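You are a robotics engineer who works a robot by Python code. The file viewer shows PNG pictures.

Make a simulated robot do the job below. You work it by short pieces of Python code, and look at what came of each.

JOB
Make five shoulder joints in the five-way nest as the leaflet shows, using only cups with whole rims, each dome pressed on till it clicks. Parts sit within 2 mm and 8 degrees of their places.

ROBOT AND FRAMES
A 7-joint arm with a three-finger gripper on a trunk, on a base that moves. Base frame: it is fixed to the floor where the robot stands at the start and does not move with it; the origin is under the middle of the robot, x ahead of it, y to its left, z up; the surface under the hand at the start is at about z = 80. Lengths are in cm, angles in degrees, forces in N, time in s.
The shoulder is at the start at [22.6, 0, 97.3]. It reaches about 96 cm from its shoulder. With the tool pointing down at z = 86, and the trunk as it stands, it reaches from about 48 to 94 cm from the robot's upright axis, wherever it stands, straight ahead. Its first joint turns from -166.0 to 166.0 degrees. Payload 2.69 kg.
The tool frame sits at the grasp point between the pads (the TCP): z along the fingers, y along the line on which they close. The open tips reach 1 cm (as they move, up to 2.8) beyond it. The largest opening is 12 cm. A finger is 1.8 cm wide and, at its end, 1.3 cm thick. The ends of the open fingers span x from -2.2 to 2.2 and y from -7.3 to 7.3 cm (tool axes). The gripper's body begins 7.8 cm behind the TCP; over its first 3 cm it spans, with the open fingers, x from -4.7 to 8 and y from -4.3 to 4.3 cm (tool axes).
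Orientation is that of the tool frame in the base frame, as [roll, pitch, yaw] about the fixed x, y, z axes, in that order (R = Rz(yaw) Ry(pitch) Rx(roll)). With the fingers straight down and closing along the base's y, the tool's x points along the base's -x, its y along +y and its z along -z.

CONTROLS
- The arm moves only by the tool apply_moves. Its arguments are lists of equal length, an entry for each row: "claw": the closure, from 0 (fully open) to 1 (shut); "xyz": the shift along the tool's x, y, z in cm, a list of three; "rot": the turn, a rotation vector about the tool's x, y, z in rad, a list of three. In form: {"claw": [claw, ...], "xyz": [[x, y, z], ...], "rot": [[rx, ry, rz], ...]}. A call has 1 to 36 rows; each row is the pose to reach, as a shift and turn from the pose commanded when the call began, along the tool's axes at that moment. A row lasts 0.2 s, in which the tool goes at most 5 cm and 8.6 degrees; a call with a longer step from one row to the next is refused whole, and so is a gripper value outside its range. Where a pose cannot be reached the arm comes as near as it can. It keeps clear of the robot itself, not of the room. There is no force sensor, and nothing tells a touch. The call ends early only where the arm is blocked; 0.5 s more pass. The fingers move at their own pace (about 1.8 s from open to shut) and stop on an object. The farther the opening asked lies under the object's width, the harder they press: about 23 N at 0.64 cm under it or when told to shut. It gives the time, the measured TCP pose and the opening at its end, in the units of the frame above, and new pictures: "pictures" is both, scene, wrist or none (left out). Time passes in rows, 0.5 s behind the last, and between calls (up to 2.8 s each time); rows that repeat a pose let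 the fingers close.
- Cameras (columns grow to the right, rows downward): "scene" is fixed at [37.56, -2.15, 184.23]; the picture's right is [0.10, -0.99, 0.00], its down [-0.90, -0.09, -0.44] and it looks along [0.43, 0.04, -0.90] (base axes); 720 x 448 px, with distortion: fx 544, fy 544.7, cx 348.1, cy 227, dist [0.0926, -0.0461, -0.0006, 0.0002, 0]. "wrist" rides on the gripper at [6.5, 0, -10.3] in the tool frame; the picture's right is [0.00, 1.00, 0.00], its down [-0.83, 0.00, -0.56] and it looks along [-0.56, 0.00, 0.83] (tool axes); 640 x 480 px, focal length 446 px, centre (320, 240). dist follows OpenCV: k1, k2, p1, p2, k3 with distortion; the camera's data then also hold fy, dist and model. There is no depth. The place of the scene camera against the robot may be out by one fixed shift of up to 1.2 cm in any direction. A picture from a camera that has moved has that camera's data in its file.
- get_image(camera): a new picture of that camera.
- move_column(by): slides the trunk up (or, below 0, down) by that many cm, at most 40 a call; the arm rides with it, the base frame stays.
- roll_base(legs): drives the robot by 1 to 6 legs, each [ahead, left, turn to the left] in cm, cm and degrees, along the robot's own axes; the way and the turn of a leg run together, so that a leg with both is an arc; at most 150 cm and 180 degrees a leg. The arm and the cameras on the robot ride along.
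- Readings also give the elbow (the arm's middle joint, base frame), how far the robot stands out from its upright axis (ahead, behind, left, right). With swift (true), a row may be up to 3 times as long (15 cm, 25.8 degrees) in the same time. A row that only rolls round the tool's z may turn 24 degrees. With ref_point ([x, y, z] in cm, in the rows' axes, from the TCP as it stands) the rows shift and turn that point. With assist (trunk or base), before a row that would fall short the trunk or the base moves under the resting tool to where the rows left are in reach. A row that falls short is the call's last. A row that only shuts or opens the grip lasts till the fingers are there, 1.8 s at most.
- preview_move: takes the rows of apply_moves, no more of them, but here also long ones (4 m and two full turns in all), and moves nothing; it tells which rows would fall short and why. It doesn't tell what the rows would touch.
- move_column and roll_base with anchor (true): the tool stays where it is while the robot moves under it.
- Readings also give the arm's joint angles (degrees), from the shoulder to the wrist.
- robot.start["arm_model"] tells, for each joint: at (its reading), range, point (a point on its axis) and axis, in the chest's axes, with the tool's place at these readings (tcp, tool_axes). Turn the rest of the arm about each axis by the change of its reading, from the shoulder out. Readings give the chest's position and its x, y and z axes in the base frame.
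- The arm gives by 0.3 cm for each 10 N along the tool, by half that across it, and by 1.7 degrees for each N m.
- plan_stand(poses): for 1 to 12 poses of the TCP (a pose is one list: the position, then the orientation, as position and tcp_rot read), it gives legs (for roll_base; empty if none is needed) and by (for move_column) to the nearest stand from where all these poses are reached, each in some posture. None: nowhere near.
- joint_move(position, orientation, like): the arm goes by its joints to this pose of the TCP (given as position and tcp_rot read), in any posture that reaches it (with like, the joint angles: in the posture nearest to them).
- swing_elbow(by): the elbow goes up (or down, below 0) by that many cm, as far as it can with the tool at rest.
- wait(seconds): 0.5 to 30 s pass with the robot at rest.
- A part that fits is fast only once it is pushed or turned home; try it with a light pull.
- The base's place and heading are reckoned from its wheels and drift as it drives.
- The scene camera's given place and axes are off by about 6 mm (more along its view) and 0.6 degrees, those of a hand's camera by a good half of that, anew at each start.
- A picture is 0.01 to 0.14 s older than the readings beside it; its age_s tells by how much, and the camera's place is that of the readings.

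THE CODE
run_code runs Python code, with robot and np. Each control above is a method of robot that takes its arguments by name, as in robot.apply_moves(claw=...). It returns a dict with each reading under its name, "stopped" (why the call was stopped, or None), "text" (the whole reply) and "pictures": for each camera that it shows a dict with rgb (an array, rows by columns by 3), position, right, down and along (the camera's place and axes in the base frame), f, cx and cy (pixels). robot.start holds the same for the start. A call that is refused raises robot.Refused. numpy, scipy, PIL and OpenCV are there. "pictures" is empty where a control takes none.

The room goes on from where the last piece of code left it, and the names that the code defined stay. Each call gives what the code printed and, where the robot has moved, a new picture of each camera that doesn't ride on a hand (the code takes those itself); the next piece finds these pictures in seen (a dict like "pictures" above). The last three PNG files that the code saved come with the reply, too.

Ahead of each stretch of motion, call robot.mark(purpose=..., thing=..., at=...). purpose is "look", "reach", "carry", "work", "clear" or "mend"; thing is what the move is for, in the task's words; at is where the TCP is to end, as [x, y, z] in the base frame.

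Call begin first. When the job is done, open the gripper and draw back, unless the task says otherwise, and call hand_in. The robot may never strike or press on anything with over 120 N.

Request:
begin()

```text
The code runs in /workdir/runs/start0.
t: 0.0
position: [36.96, -33.37, 102.21]
tcp_rot: [-180.0, 0.0, 180.0]
width: 12.03
joint angles: [3.3, 112.1, 58.0, 112.1, 55.8, 108.2, 52.6]
elbow: [54.96, -4.65, 112.42]
trunk travel left (down, up): [-55.0, 6.3]
robot x, y, heading: [0.4, 0.04, 0.1]
stands out: [62.6, 30.6, 30.6, 41.5]
chest position: [12.61, -0.14, 97.21]
chest axes: [[1.0, 0.0, 0.0], [0.0, 1.0, 0.0], [0.0, 0.0, 1.0]]
at 0 s; pictures: scene
```

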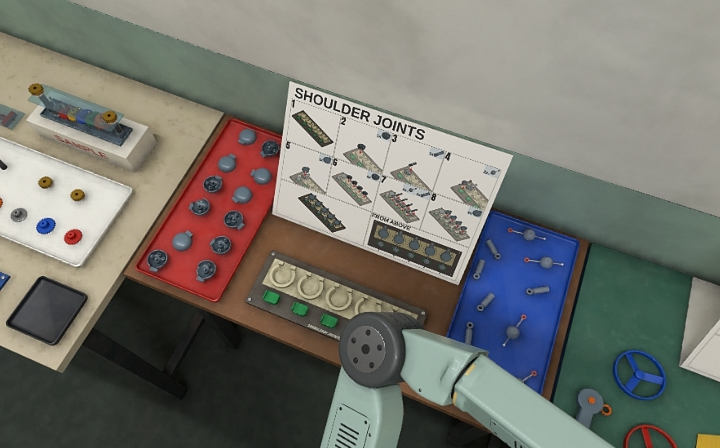

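```python
import cv2, json
from PIL import Image
print({k:v for k,v in robot.start.items() if k not in ('pictures','text')})
s=robot.get_image(camera='scene'); w=robot.get_image(camera='wrist')
print(s.keys()); print({k:v for k,v in s['pictures']['scene'].items() if k!='rgb'}); print({k:v for k,v in w['pictures']['wrist'].items() if k!='rgb'})
S0=s['pictures']['scene']; W0=w['pictures']['wrist']
def crop(im,x0,y0,x1,y1,k,name):
    Image.fromarray(im[y0:y1,x0:x1]).resize((int((x1-x0)*k),int((y1-y0)*k)),Image.LANCZOS).save(name)
crop(S0['rgb'],260,70,530,300,5,'a.png'); crop(S0['rgb'],120,100,600,420,3,'b.png'); Image.fromarray(W0['rgb']).save('c.png')
```

```text
{'stopped': None, 't': 0.0, 'position': [36.96, -33.37, 102.21], 'tcp_rot': [-180.0, 0.0, 180.0], 'width': 12.03, 'joint angles': [3.3, 112.1, 58.0, 112.1, 55.8, 108.2, 52.6], 'elbow': [54.96, -4.65, 112.42], 'trunk travel left (down, up)': [-55.0, 6.3], 'robot x, y, heading': [0.4, 0.04, 0.1], 'stands out': [62.6, 30.6, 30.6, 41.5], 'chest position': [12.61, -0.14, 97.21], 'chest axes': [[1.0, 0.0, 0.0], [0.0, 1.0, 0.0], [0.0, 0.0, 1.0]], 'arm_model': {'at': [3.28, 112.1, 58.03, 112.11, 55.83, 108.2, 52.61], 'range': [[-164.0, 164.0], [-66.0, 124.0], [-147.0, 147.0], [2.0, 147.0], [-164.0, 164.0], [-115.0, 115.0], [-172.0, 172.0]], 'point': [[10.0, 0.0, 10.0], [10.0, 0.0, 0.0], [19.99, -0.57, 4.06], [42.43, -4.85, 15.27], [38.47, -14.83, 20.76], [24.34, -33.29, 28.42], [24.34, -33.29, 21.42]], 'axis': [[0.0, 0.0, -1.0], [-0.0572, -0.9984, 0.0], [0.925, -0.053, 0.3762], [0.2884, -0.5469, -0.786], [-0.5773, -0.7542, 0.3129], [0.794, -0.6079, -0.0003], [-0.0006, -0.0003, -1.0]], 'slides': [False, False, False, False, False, False, False], 'tcp': [24.33, -33.29, 4.88], 'tool_axes': [[-1.0, 0.0008, 0.0006], [0.0008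, 1.0, -0.0003], [-0.0006, -0.0003, -1.0]]}}
dict_keys(['stopped', 'text', 'taken', 'pictures'])
{'position': array([ 37.56,  -2.15, 184.23]), 'right': array([ 0.0995, -0.995 ,  0.    ]), 'down': array([-0.8951, -0.0895, -0.4367]), 'along': array([ 0.4346,  0.0434, -0.8996]), 'f': 544.0, 'cx': 348.1, 'cy': 227.0, 'fy': 544.7, 'dist': array([ 0.0926, -0.0461, -0.0006,  0.0002,  0.    ]), 'model': 'radial', 'age_s': 0.015}
{'position': array([ 30.49, -33.37, 112.46]), 'right': array([-0.0036,  1.    , -0.0015]), 'down': array([0.8323, 0.0039, 0.5544]), 'along': array([ 5.544e-01,  7.000e-04, -8.323e-01]), 'f': 446.1, 'cx': 320.0, 'cy': 240.0, 'age_s': 0.036}
at 0 s; pictures: a.png, b.png, c.png
```

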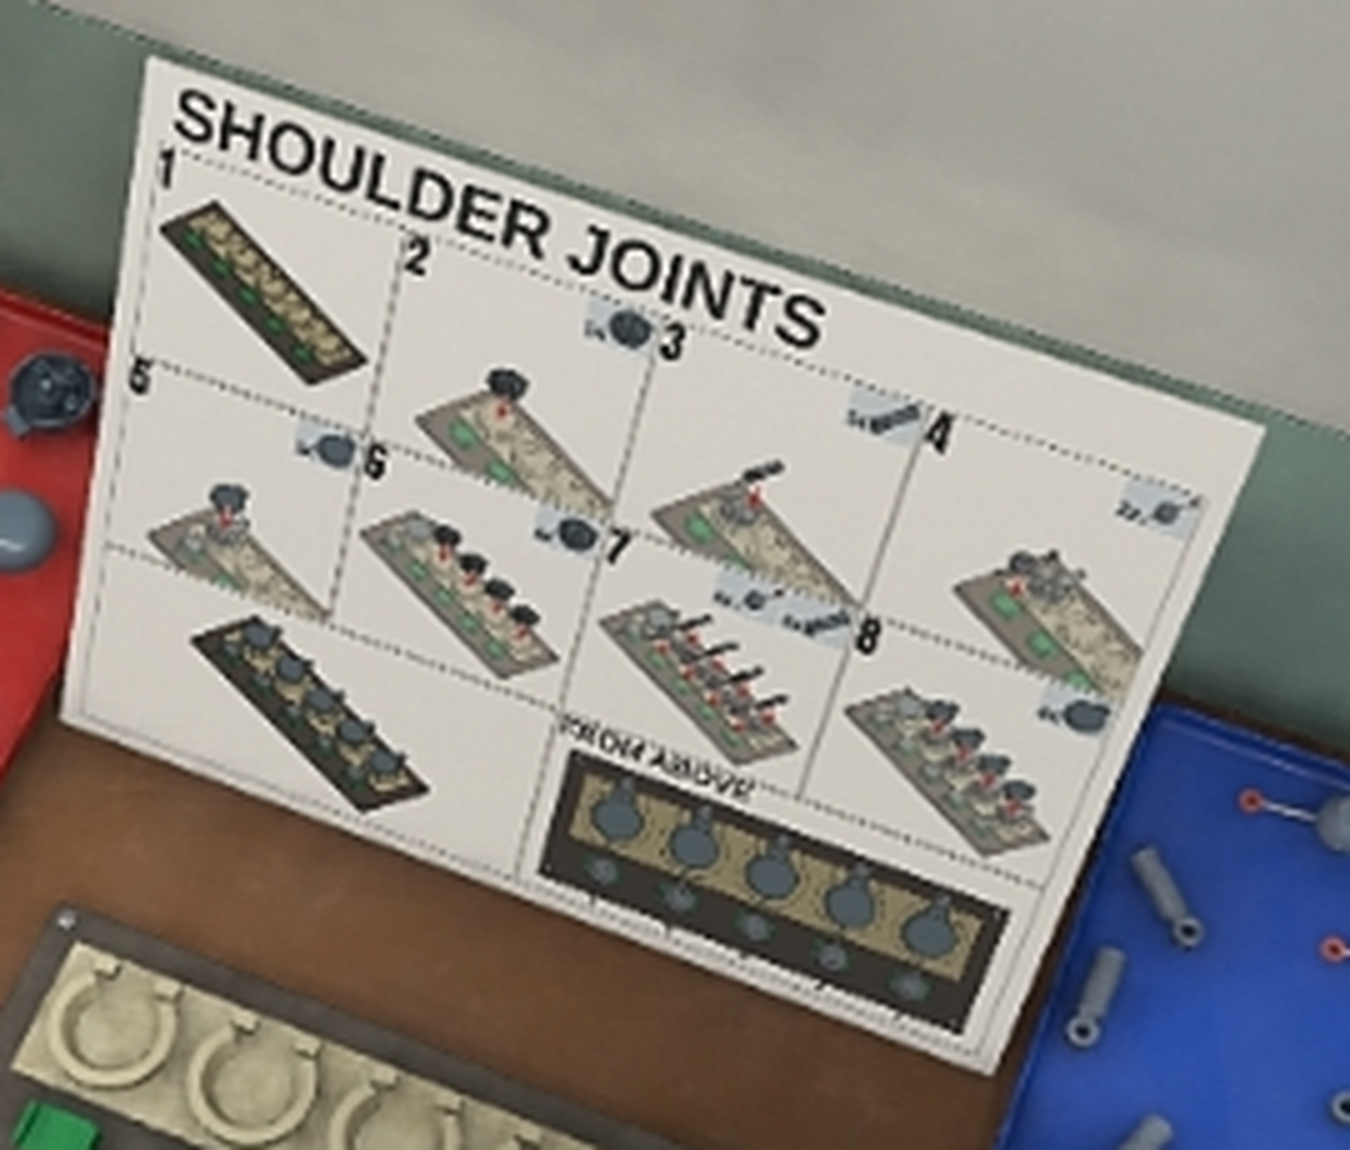

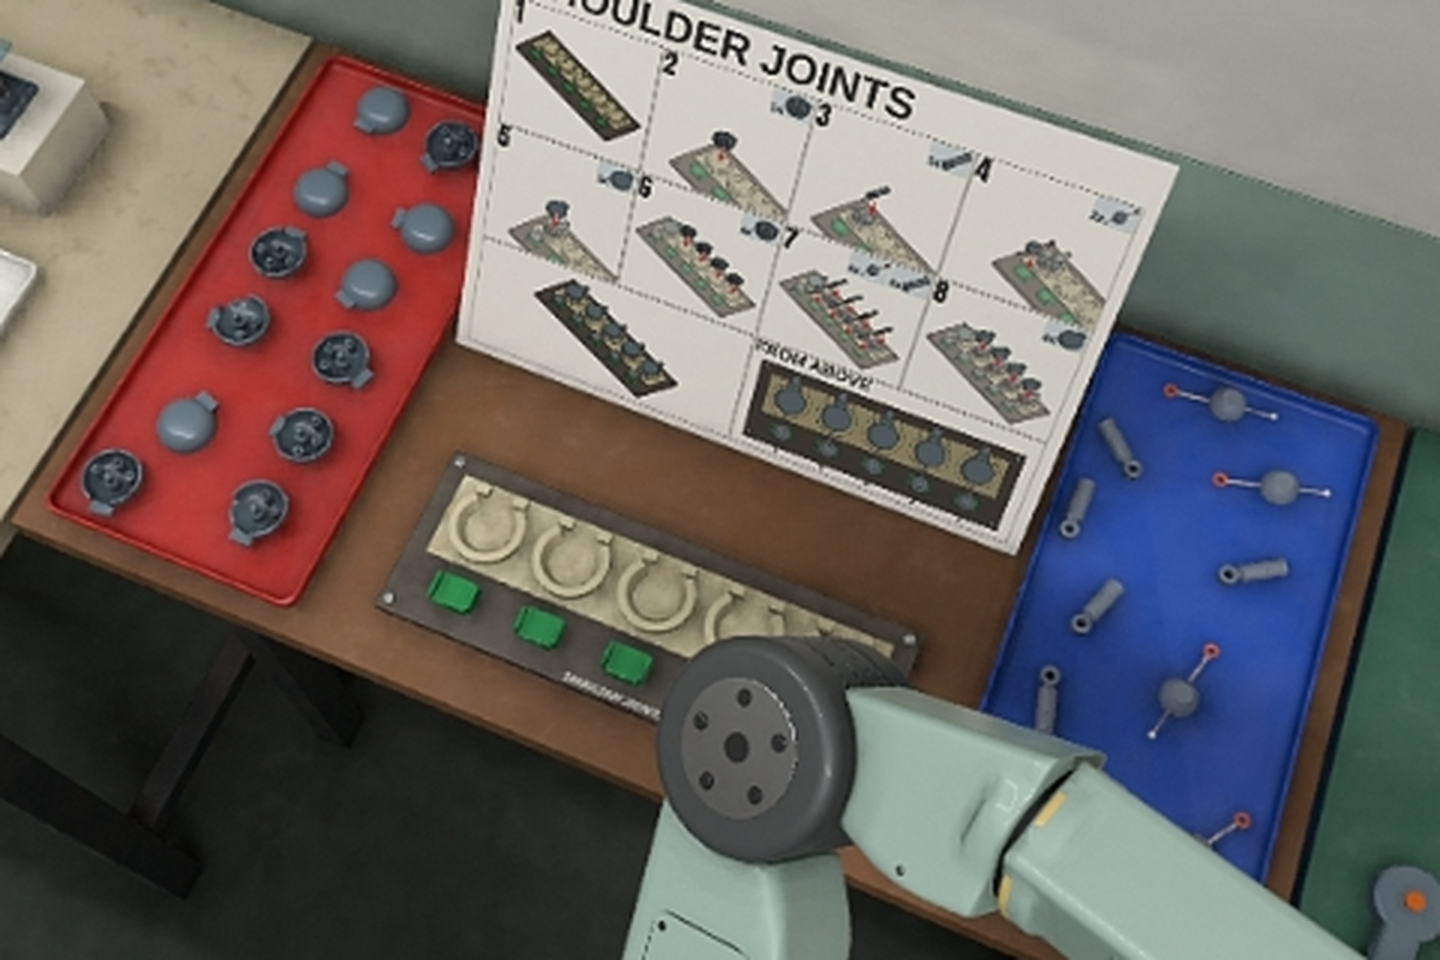

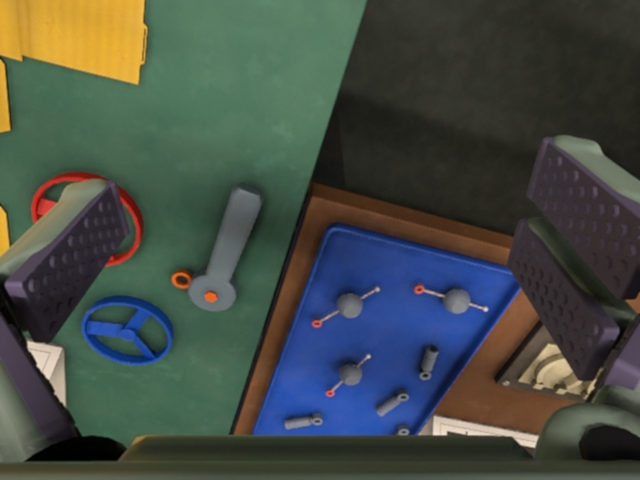

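```python
from scipy.spatial.transform import Rotation as Rot
def Kof(c):
    return np.array([[c['f'],0,c['cx']],[0,c.get('fy',c['f']),c['cy']],[0,0,1.]])
def Rc(c):
    R=np.array([c['right'],c['down'],c['along']],float)
    u,_,vt=np.linalg.svd(R); return u@vt
def proj(c,P):
    P=np.asarray(P,float); sh=P.shape[:-1]; Q=(P.reshape(-1,3)-np.array(c['position']))@Rc(c).T
    x=Q[:,0]/Q[:,2]; y=Q[:,1]/Q[:,2]
    if 'dist' in c:
        k1,k2,p1,p2,k3=c['dist']; r2=x*x+y*y; d=1+k1*r2+k2*r2**2+k3*r2**3
        x,y=x*d+2*p1*x*y+p2*(r2+2*x*x), y*d+p1*(r2+2*y*y)+2*p2*x*y
    return np.stack([c['f']*x+c['cx'],c.get('fy',c['f'])*y+c['cy']],-1).reshape(sh+(2,))
def ray(c,uv):
    uv=np.asarray(uv,float).reshape(-1,1,2)
    n=cv2.undistortPoints(uv,Kof(c),np.array(c.get('dist',np.zeros(5)),float)).reshape(-1,2)
    d=np.c_[n,np.ones(len(n))]@Rc(c); return d/np.linalg.norm(d,axis=1,keepdims=True)
def onz(c,uv,z):
    d=ray(c,uv); p=np.array(c['position']); t=(z-p[2])/d[:,2]; return np.squeeze(p+d*t[:,None])
def topview(c,x0,x1,y0,y1,z,k,name=None,grid=5):
    # up = +x, left = +y
    xs=x1-(np.arange(int((x1-x0)*k))+.5)/k; ys=y1-(np.arange(int((y1-y0)*k))+.5)/k
    X,Y=np.meshgrid(xs,ys,indexing='ij'); uv=proj(c,np.stack([X,Y,np.full_like(X,z)],-1)).astype(np.float32)
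    im=cv2.remap(c['rgb'],uv[...,0],uv[...,1],cv2.INTER_CUBIC)
    im=np.ascontiguousarray(im)
    if grid:
        for x in np.arange(np.ceil(x0/grid)*grid,x1,grid):
            r=int((x1-x)*k); cv2.line(im,(0,r),(10,r),(255,255,0),1); cv2.putText(im,f'{x:g}',(12,r+4),0,.4,(255,255,0),1)
            for y in np.arange(np.ceil(y0/grid)*grid,y1,grid): cv2.circle(im,(int((y1-y)*k),r),1,(255,255,0),-1)
        for y in np.arange(np.ceil(y0/grid)*grid,y1,grid):
            q=int((y1-y)*k); cv2.line(im,(q,0),(q,10),(255,255,0),1); cv2.putText(im,f'{y:g}',(q-8,22),0,.4,(255,255,0),1)
    if name: Image.fromarray(im).save(name)
    return im
topview(S0,45,120,-65,55,80.5,12,'a.png')
topview(W0,40,100,-65,-5,80.5,14,'b.png')
crop(S0['rgb'],130,110,300,310,6,'c.png')
for uv in [(272,213),(459,283),(290,81),(513,155)]: print(uv,onz(S0,uv,80))
```

```text
(272, 213) [89.60873796 19.51608604 80.        ]
(459, 283) [ 77.64146688 -20.65411868  80.        ]
(290, 81) [125.64869617  20.82980511  80.        ]
(513, 155) [109.51397826 -32.28558816  80.        ]
at 0 s; pictures: a.png, b.png, c.png
```

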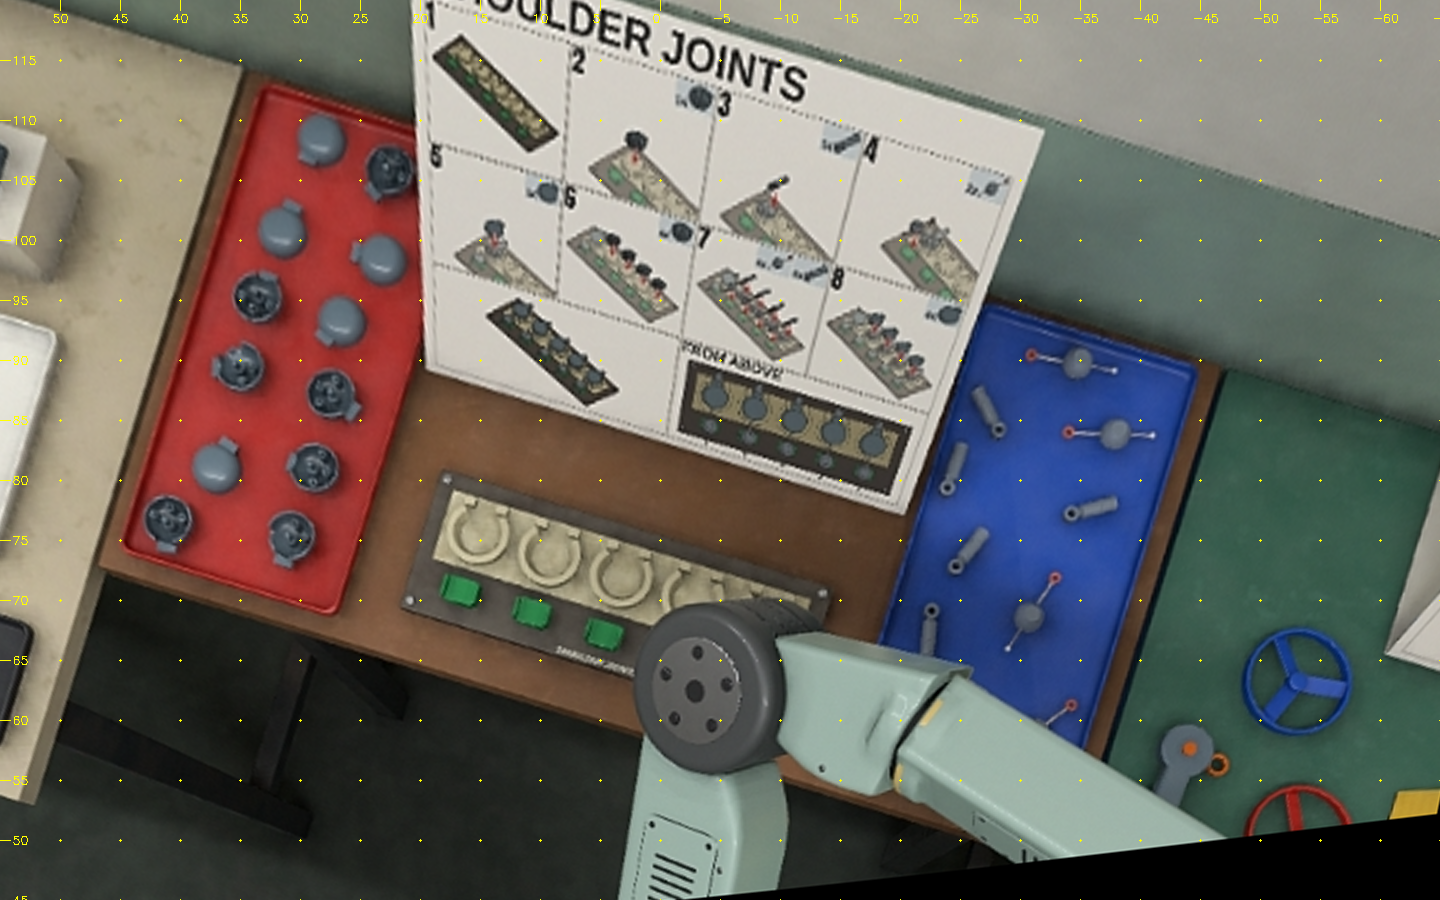

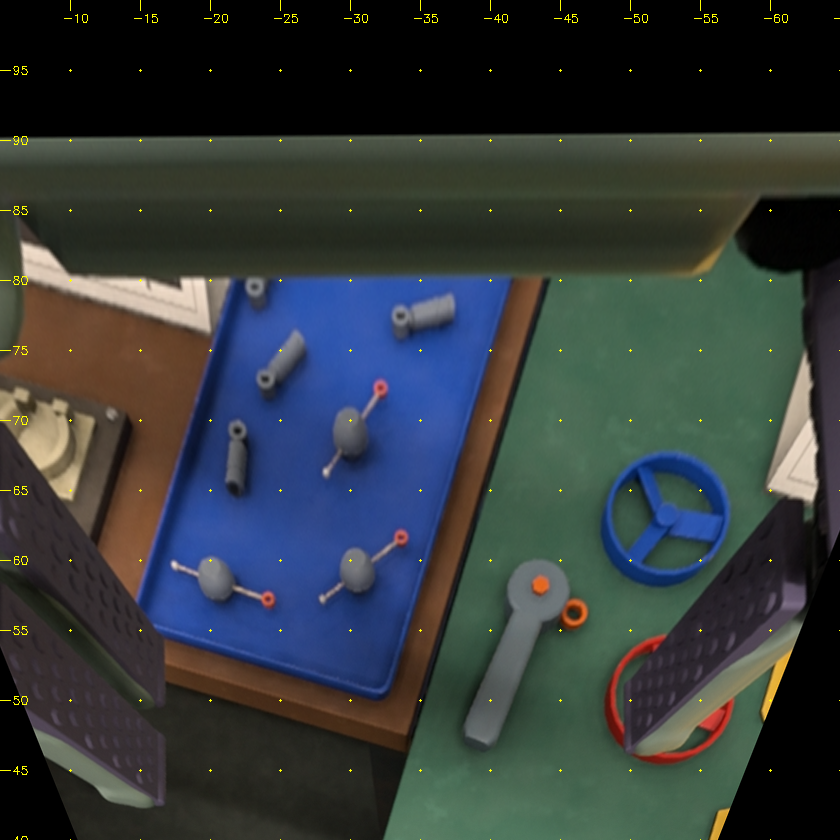

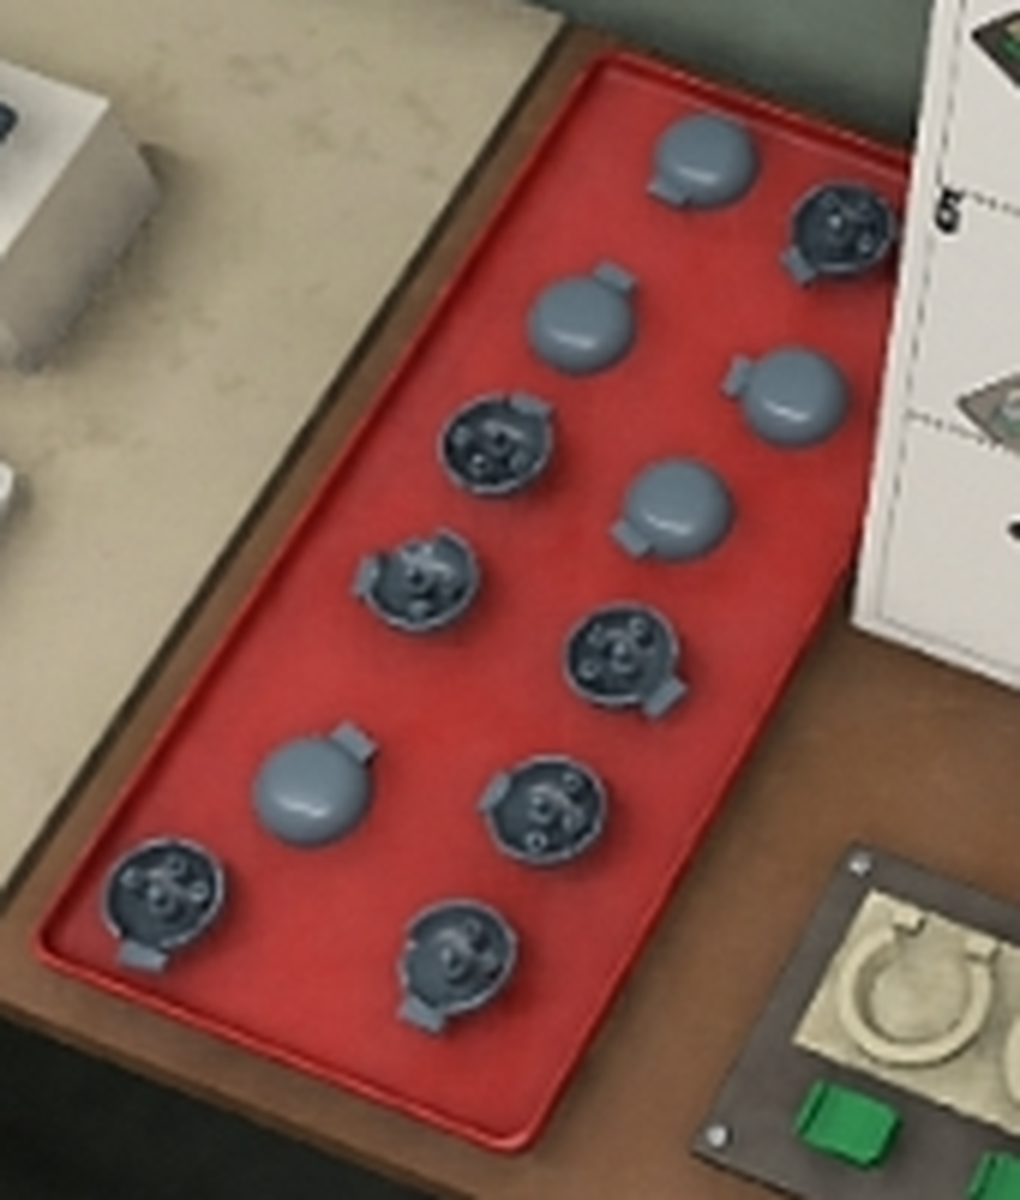

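```python
from scipy.optimize import least_squares
am=robot.start['arm_model']
AT=np.array(am['at']); PT=np.array(am['point']); AX=np.array(am['axis']); AX/=np.linalg.norm(AX,axis=1,keepdims=True); RG=np.array(am['range'])
T0=np.array(am['tcp']); R0=np.array(am['tool_axes']).T
def fk(q,full=False):
    R=np.eye(3); t=np.zeros(3); pts=[]
    for i in range(7):
        pts.append(R@PT[i]+t)
        Ri=Rot.from_rotvec(AX[i]*np.radians(q[i]-AT[i])).as_matrix()
        t=R@(PT[i]-Ri@PT[i])+t; R=R@Ri
    return (R@T0+t,R@R0,np.array(pts)) if full else (R@T0+t,R@R0)
print(fk(np.zeros(7),True))
# leaflet
A=onz(S0,(272,213),80);B=onz(S0,(459,283),80)
dC=ray(S0,(290,81))[0];dD=ray(S0,(513,155))[0]; p=S0['position']
def f(t):
    C=p+dC*t[0];D=p+dD*t[1]; return np.r_[(D-C)-(B-A)]
r=least_squares(f,[100,100]); C=p+dC*r.x[0];D=p+dD*r.x[1]
print(A,B,C,D,np.linalg.norm(B-A),np.linalg.norm(C-A),r.fun)
th=np.arctan2(A[0]-B[0],A[1]-B[1]); print(np.degrees(th))
th=np.radians(17.3)
nU=np.array([np.cos(th),-np.sin(th),0]); nV=np.array([np.sin(th),np.cos(th),0])
uvz=lambda P: np.array([np.dot(P,nU),np.dot(P,nV),P[2]]).round(1)
for P in (A,B,C,D): print(uvz(P))
for nm,px,z in [('foot',(185,397),0),('foot2',(237,347),0),('foot',(90,350),0),('corner',(60,372),80),('edgeL',(125,275),80),('nest bolts',(273,254),81.5),('b',(250,299),81.5),('b',(423,313),81.5)]: print(nm,onz(S0,px,z).round(1),uvz(onz(S0,px,z)))
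im=np.clip((S0['rgb']/255.)**0.5*255,0,255).astype(np.uint8); crop(im,0,200,720,448,2,'a.png')
```

```text
(array([ 9.98812171e+00,  5.92126456e-03, -9.55473043e+01]), array([[-1.00000049e+00, -1.04618094e-04, -9.24327787e-05],
       [-1.04800023e-04,  1.00000036e+00,  2.01773660e-05],
       [ 9.26706890e-05,  2.06670388e-05, -1.00000022e+00]]), array([[ 1.00000000e+01,  0.00000000e+00,  1.00000000e+01],
       [ 1.00000000e+01,  0.00000000e+00,  0.00000000e+00],
       [ 9.99711300e+00,  2.33986188e-03, -1.07985456e+01],
       [ 1.35206385e+01,  2.54080491e-03, -3.60001500e+01],
       [ 9.98956130e+00,  2.21840488e-03, -4.75307005e+01],
       [ 9.98615731e+00,  2.54233080e-03, -7.20073033e+01],
       [ 9.98973104e+00,  6.25601963e-04, -7.90073022e+01]]))
[89.60873796 19.51608604 80.        ] [ 77.64146688 -20.65411868  80.        ] [104.05843807  15.19752827 105.54644012] [ 91.95268187 -24.93060921 105.43867577] 41.914924847566205 29.66587900759618 [-0.13848512  0.04206725 -0.10776435]
16.589537092101356
[79.8 45.3 80. ]
[80.3  3.4 80. ]
[ 94.8  45.5 105.5]
[ 95.2   3.5 105.4]
foot [60.7 53.1  0. ] [42.2 68.7  0. ]
foot2 [78.  39.6  0. ] [62.7 61.   0. ]
foot [72.7 87.7  0. ] [ 43.3 105.4   0. ]
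corner [53.1 52.8 80. ] [34.9 66.2 80. ]
edgeL [72.7 46.5 80. ] [55.6 66.1 80. ]
nest bolts [79.6 17.5 81.5] [70.8 40.4 81.5]
b [69.6 20.4 81.5] [60.4 40.2 81.5]
b [ 70.2 -13.5  81.5] [71.   8.  81.5]
at 0 s; pictures: a.png
```

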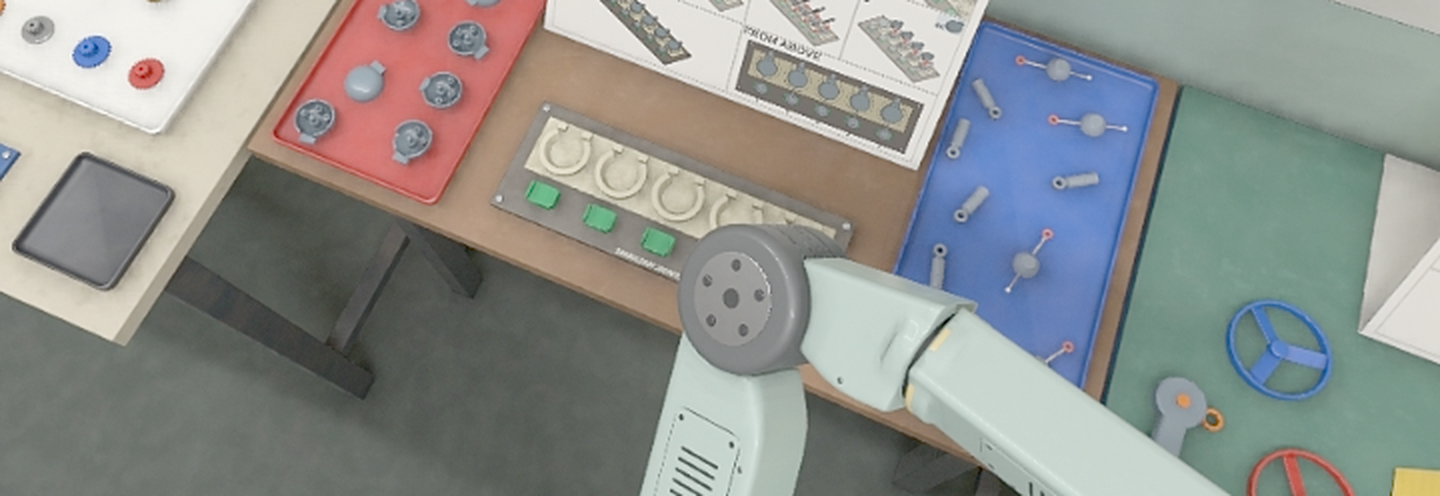

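```python
th=np.radians(17.0)
nU=np.array([np.cos(th),-np.sin(th),0]); nV=np.array([np.sin(th),np.cos(th),0]); nZ=np.array([0,0,1.])
TB=np.array([nU,nV,nZ]).T
def W(u,v,z): return TB@np.array([u,v,z],float)
def U(P): return np.asarray(P)@TB
Rdown=np.diag([-1.,1,-1])
def Rz(a): return Rot.from_euler('z',a,degrees=True).as_matrix()
def Rx(a): return Rot.from_euler('x',a,degrees=True).as_matrix()
def Ry(a): return Rot.from_euler('y',a,degrees=True).as_matrix()
def RT(yaw=0,pitch=0,roll=0):
    # yaw in table frame; pitch>0: fingers point away from the camera side
    return TB@Rz(yaw)@Ry(-pitch)@Rx(roll)@Rdown
def pose(r): return np.array(r['position'],float),Rot.from_euler('xyz',r['tcp_rot'],degrees=True).as_matrix()
robot.mark(purpose='reach',thing='five-way nest and the two trays',at=[54.7,-19.6,102.2])
last=robot.roll_base(legs=[[17.7,13.8,0]])
print(last['text'])
w=robot.get_image(camera='wrist')['pictures']['wrist']; W1=w
Image.fromarray(w['rgb'][::-1,::-1]).resize((1280,960),Image.LANCZOS).save('a.png')
```

```text
t: 2.0
position: [54.08, -19.56, 102.17]
tcp_rot: [-180.0, 0.0, 179.9]
width: 12.03
joint angles: [3.3, 112.1, 58.0, 112.1, 55.8, 108.2, 52.6]
elbow: [72.25, 8.77, 112.57]
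trunk travel left (down, up): [-55.0, 6.3]
robot x, y, heading: [16.95, 13.68, -0.2]
stands out: [62.6, 30.6, 30.6, 41.4]
chest position: [29.84, 13.75, 97.38]
chest axes: [[1.0, -0.0009, -0.0002], [0.0009, 1.0, -0.0002], [0.0002, 0.0002, 1.0]]
at 2 s; pictures: scene, a.png
```

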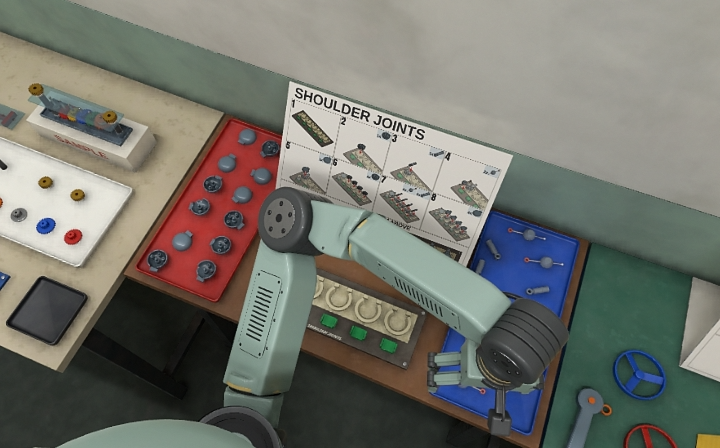

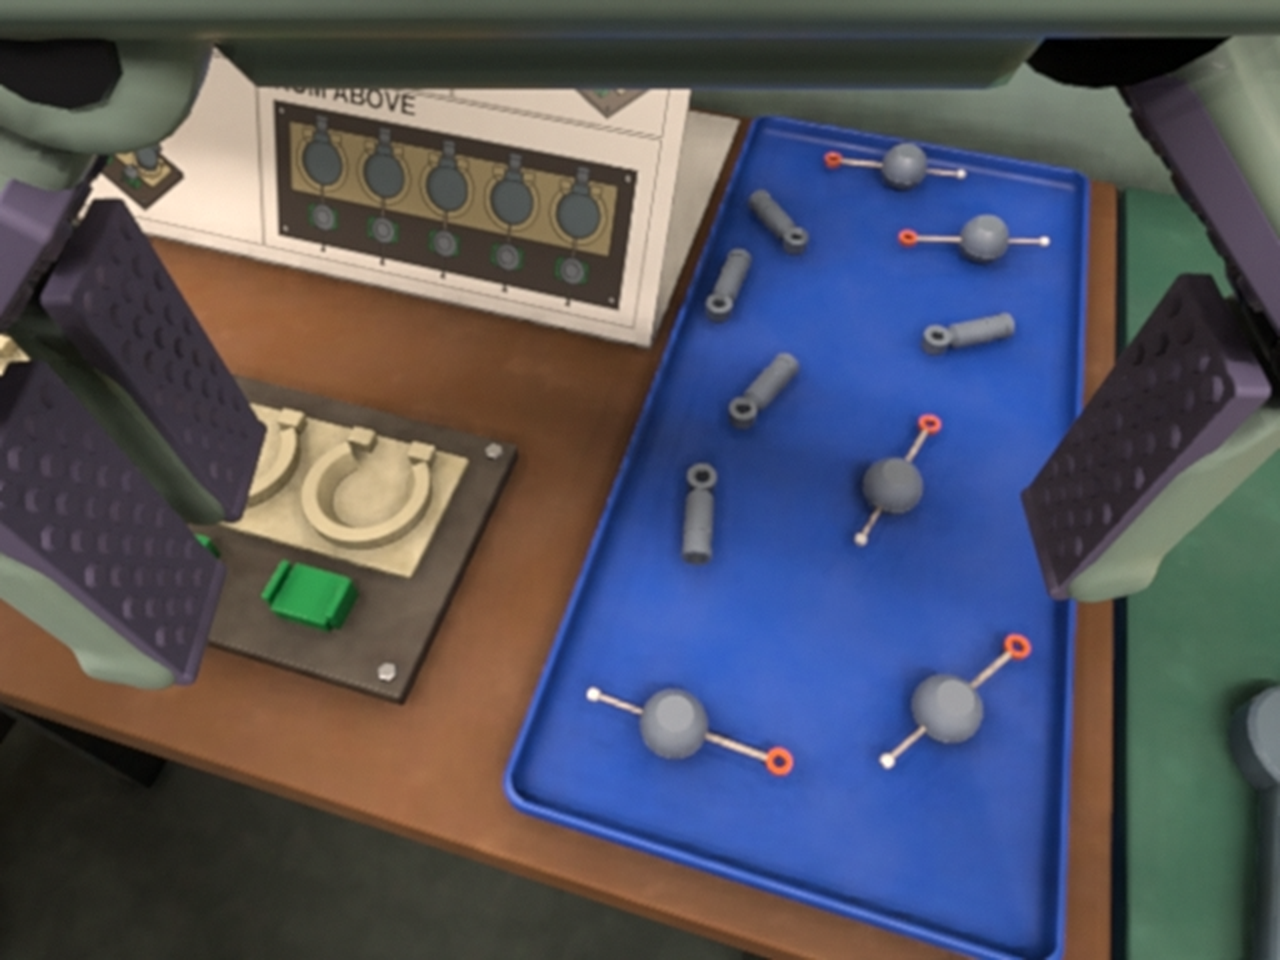

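```python
from scipy.spatial.transform import Slerp
import pickle
LOG=[]   # wrist pictures with readings
cmd={'p':pose(last)[0],'R':pose(last)[1],'claw':0.0}
def ang(Ra,Rb): return np.degrees(Rot.from_matrix(Ra.T@Rb).magnitude())
def plan(wps,vmax=4.2,wmax=7.8,blend=2,ramp=2.0):
    # wps: list of (p,R,claw[,speed cm/row]); returns rows (p,R,claw), corners rounded
    P=[cmd['p']];Rs=[cmd['R']];C=[cmd['claw']];T=[0]
    for w in wps:
        p=np.array(w[0],float);R=w[1] if w[1] is not None else Rs[-1];c=w[2] if w[2] is not None else C[-1]
        v=w[3] if len(w)>3 else vmax
        dt=max(np.linalg.norm(p-P[-1])/v,ang(Rs[-1],R)/wmax,abs(c-C[-1])*9,0.05)
        P.append(p);Rs.append(R);C.append(c);T.append(T[-1]+dt)
    P=np.array(P);T=np.array(T);sl=Slerp(T,Rot.from_matrix(Rs))
    n=int(np.ceil(T[-1]+blend)); sc=T[-1]/(n-blend) if n>blend else T[-1]
    rows=[]
    for i in range(1,n+1):
        ts=np.clip((i-np.linspace(0,blend,21))*sc,0,T[-1])
        p=np.array([np.interp(ts,T,P[:,k]).mean() for k in range(3)])
        R=sl(ts).mean().as_matrix(); c=float(np.interp(np.clip(i*sc,0,T[-1]),T,C))
        rows.append((p,R,c))
    rows[-1]=(P[-1],Rs[-1],C[-1])
    return rows
def torows(rows):
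    p0,R0_=cmd['p'],cmd['R']
    return dict(claw=[float(np.clip(r[2],0,1)) for r in rows],xyz=[(R0_.T@(r[0]-p0)).tolist() for r in rows],rot=[Rot.from_matrix(R0_.T@r[1]).as_rotvec().tolist() for r in rows])
def run(rows,pic='wrist',tag='',quiet=False):
    global last
    k=int(np.ceil(len(rows)/36)); n=int(np.ceil(len(rows)/k))
    for i in range(0,len(rows),n):
        ch=rows[i:i+n]; fin=i+n>=len(rows)
        last=robot.apply_moves(**torows(ch),pictures='none')
        p,R=pose(last)
        if last['stopped'] or 'short' in last['text']:
            print('!!',last['text']); cmd.update(p=p,R=R,claw=ch[-1][2]); raise RuntimeError('stopped')
        cmd.update(p=ch[-1][0].copy(),R=ch[-1][1].copy(),claw=ch[-1][2])
    if not quiet: print(tag,'t',last['t'],'uvz',U(p).round(2),'err',U(p-cmd['p']).round(2),'rerr',np.degrees(U(Rot.from_matrix(R@cmd['R'].T).as_rotvec())).round(2),'w',last['width'],'q',last['joint angles'],'elb',U(last['elbow']).round(0),'trunk',last['trunk travel left (down, up)'])
    if pic: return snap(tag)
def snap(tag=''):
    g=robot.get_image(camera='wrist'); c=dict(g['pictures']['wrist']); c['tcp'],c['R']=pose(last); c['tag']=tag; c['width']=last['width']; c['cmd']=(cmd['p'].copy(),cmd['R'].copy()); c['q']=last['joint angles']; c['id']=len(LOG)
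    LOG.append(c); return c
def show(c,name,k=2,box=None):
    im=c['rgb'][::-1,::-1]
    if box: im=im[box[1]:box[3],box[0]:box[2]]
    Image.fromarray(np.ascontiguousarray(im)).resize((int(im.shape[1]*k),int(im.shape[0]*k)),Image.LANCZOS).save(name)
def prev(rows):
    r=robot.preview_move(**torows(rows)); return r['text']
c=snap('afterbase'); print(c['position'],c['tcp'],c['R'].T@(c['position']-c['tcp']))
print(U(cmd['p']))
rows=plan([(W(76,13,105),RT(0,12),0)])
print(len(rows),prev(rows))
robot.mark(purpose='look',thing='leaflet',at=W(76,13,105).tolist())
c=run(rows,tag='leafR'); show(c,'a.png')
```

```text
[ 47.67 -19.68 112.44] [ 54.08 -19.56 102.17] [  6.4097808   -0.13118737 -10.27      ]
[ 57.43575175  -2.89385924 102.17      ]
8 every row is in reach
leafR t 4.0 uvz [ 75.99  13.04 104.88] err [-0.01  0.04 -0.12] rerr [ 0.1  -0.    0.02] w 12.03 q [-24.5, 112.6, 58.3, 104.8, 70.1, 108.6, 108.0] elb [ 61.  44. 112.] trunk [-55.0, 6.3]
at 4 s; pictures: scene, a.png
```

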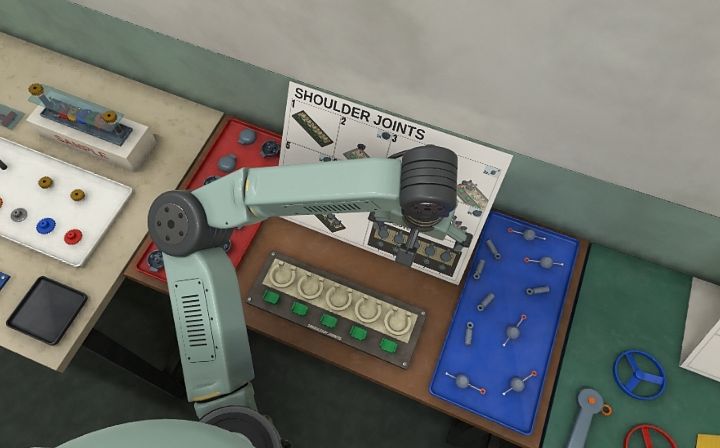

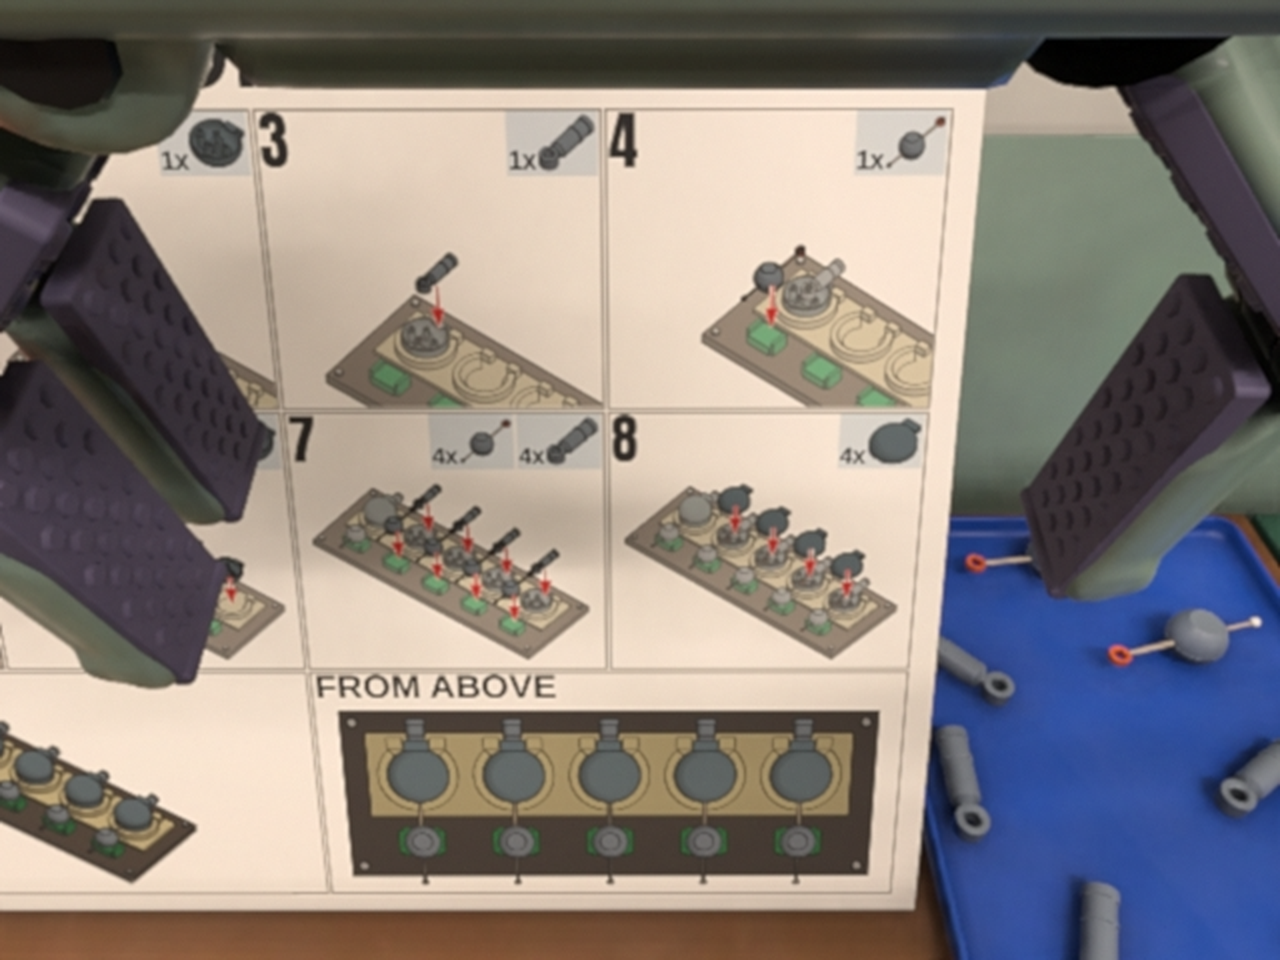

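```python
def avg(n=6,tag=''):
    c=snap(tag); ims=[c['rgb'].astype(np.float32)]+[robot.get_image(camera='wrist')['pictures']['wrist']['rgb'].astype(np.float32) for _ in range(n-1)]
    c['rgb']=np.mean(ims,0).round().astype(np.uint8); print('noise',np.std(ims,0).mean()); return c
c=avg(4,'leafR')
def sharp(c,s=1.2,a=1.2):
    d=dict(c); im=c['rgb'].astype(np.float32); d['rgb']=np.clip(im+a*(im-cv2.GaussianBlur(im,(0,0),s)),0,255).astype(np.uint8); return d
d=sharp(c)
show(d,'a.png',4.5,(150,50,480,210)); show(d,'b.png',4.5,(150,200,480,340)); show(d,'c.png',5,(160,340,450,450))
S1=seen['scene']
```

```text
noise 2.3041954
at 4 s; pictures: a.png, b.png, c.png
```

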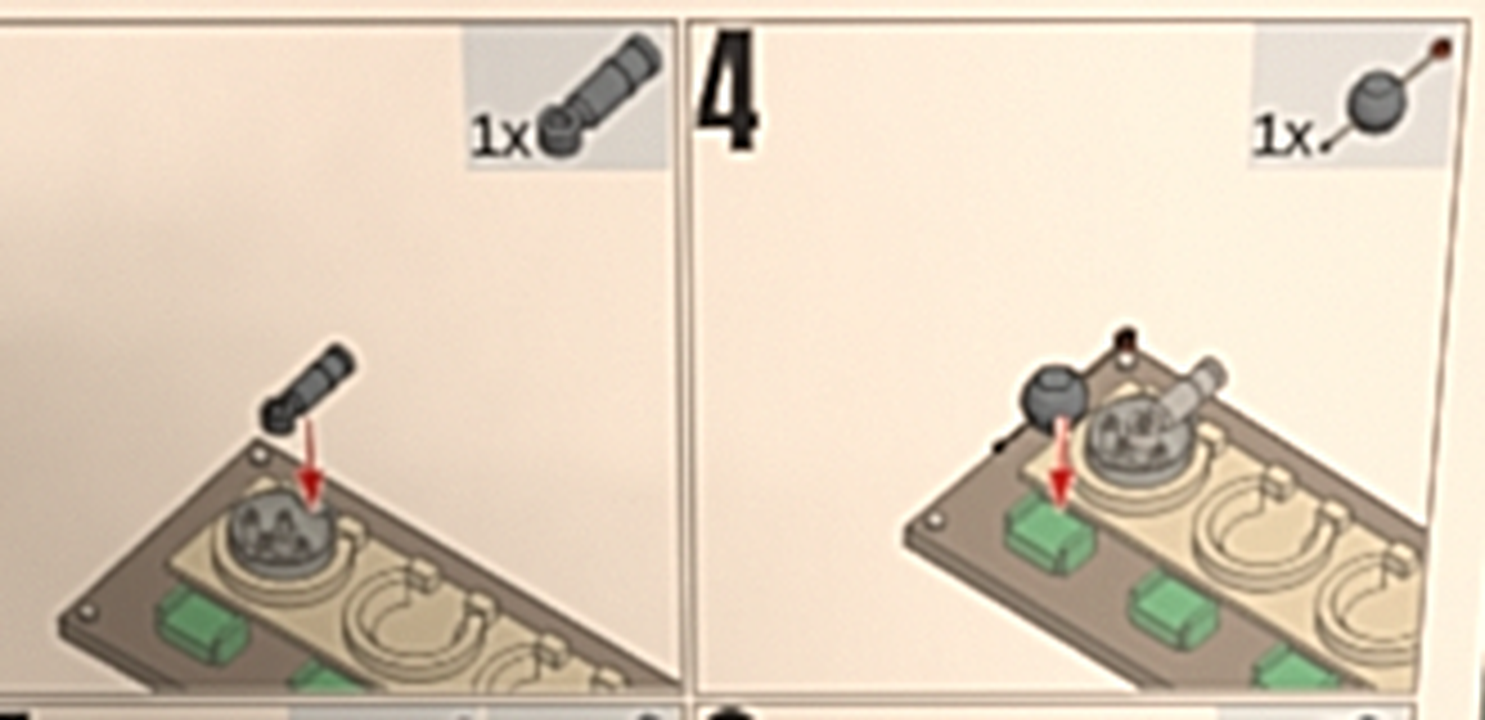

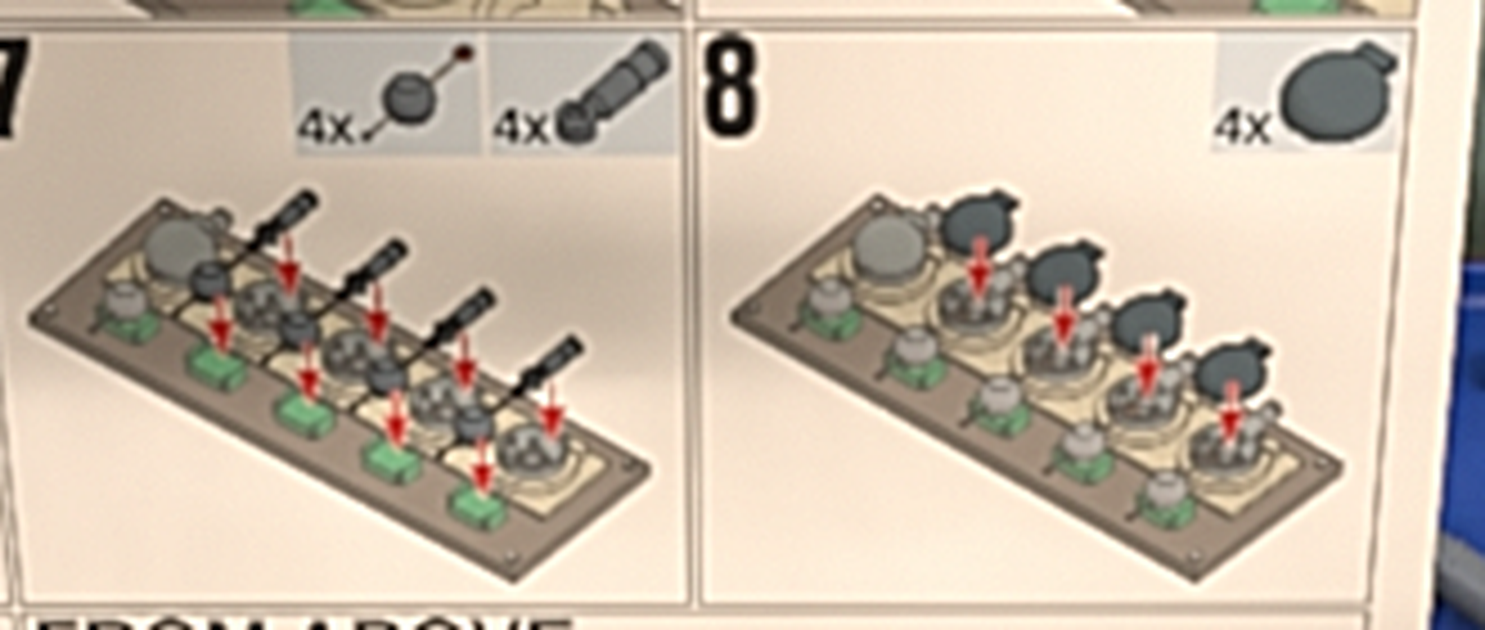

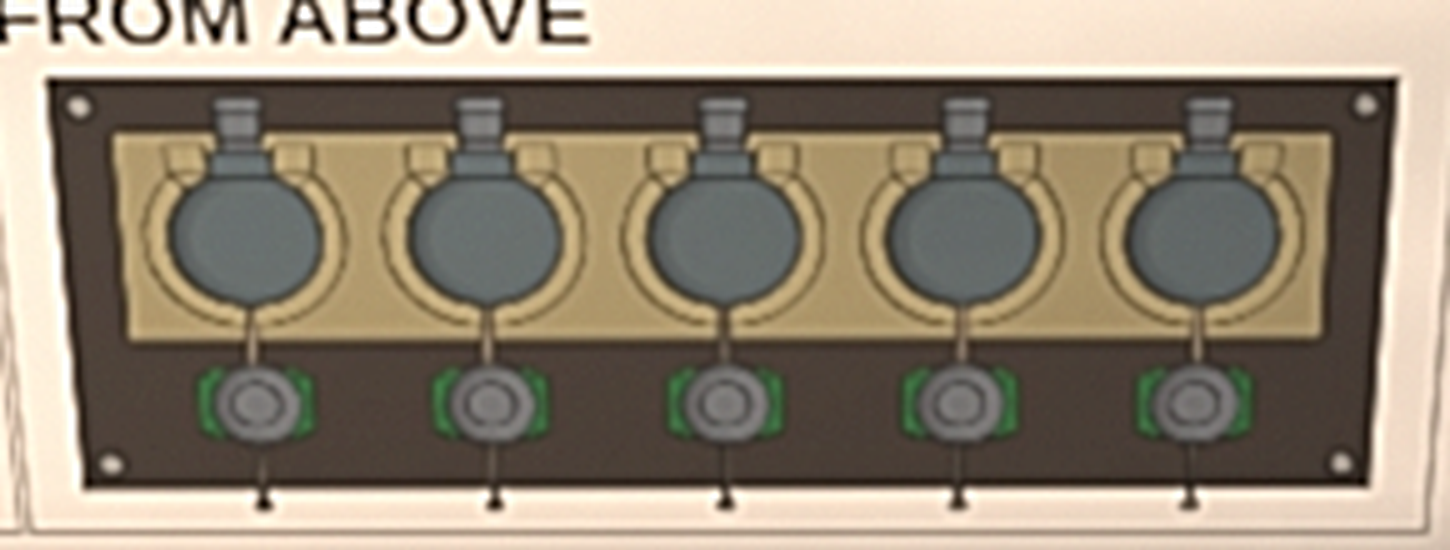

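```python
rows=plan([(W(64,32,92),RT(0,0),0)])
print(len(rows),prev(rows))
robot.mark(purpose='look',thing='five-way nest, on the way to the cups',at=W(64,32,92).tolist())
c=run(rows,tag='nest',pic=None); c=avg(4,'nest'); show(c,'a.png')
```

```text
9 every row is in reach
nest t 6.2 uvz [64.02 32.02 92.09] err [0.02 0.02 0.09] rerr [-0.1  0.  -0.2] w 12.03 q [-66.1, 103.0, 61.9, 131.8, 61.1, 101.1, 125.3] elb [ 41.  59. 107.] trunk [-55.0, 6.3]
noise 5.2190347
at 6 s; pictures: scene, a.png
```

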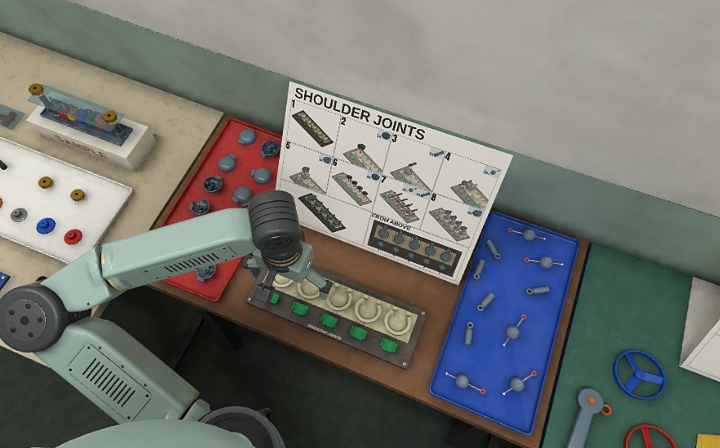

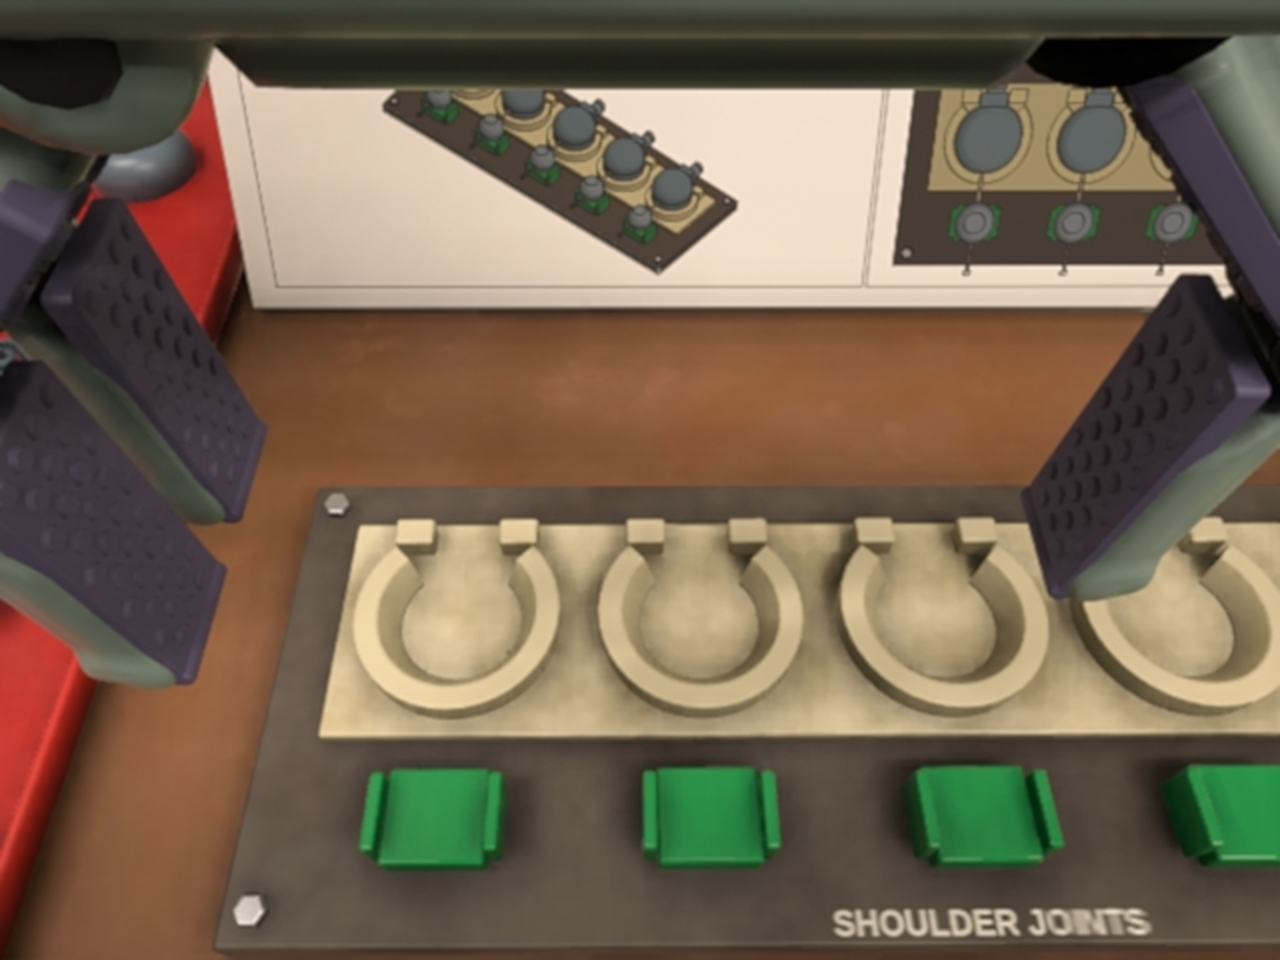

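```python
c=avg(4,'nest'); NEST0=c
rows=plan([(W(63,56,92),RT(0,0),0)])
print(len(rows),prev(rows))
robot.mark(purpose='reach',thing='cups with whole rims',at=W(63,56,92).tolist())
run(rows,tag='cups',pic=None); snap(); c=avg(4,'cups'); CUPS0=c; show(c,'a.png'); show(sharp(c),'b.png',4,(150,130,500,480))
```

```text
noise 2.3224328
8 every row is in reach
cups t 8.4 uvz [62.88 55.94 92.07] err [-0.12 -0.06  0.07] rerr [ 0.   0.1 -0.2] w 12.03 q [-88.2, 102.5, 70.4, 111.8, 70.6, 103.0, 169.2] elb [ 28.  59. 107.] trunk [-55.0, 6.3]
noise 3.6460466
at 8 s; pictures: scene, a.png, b.png
```

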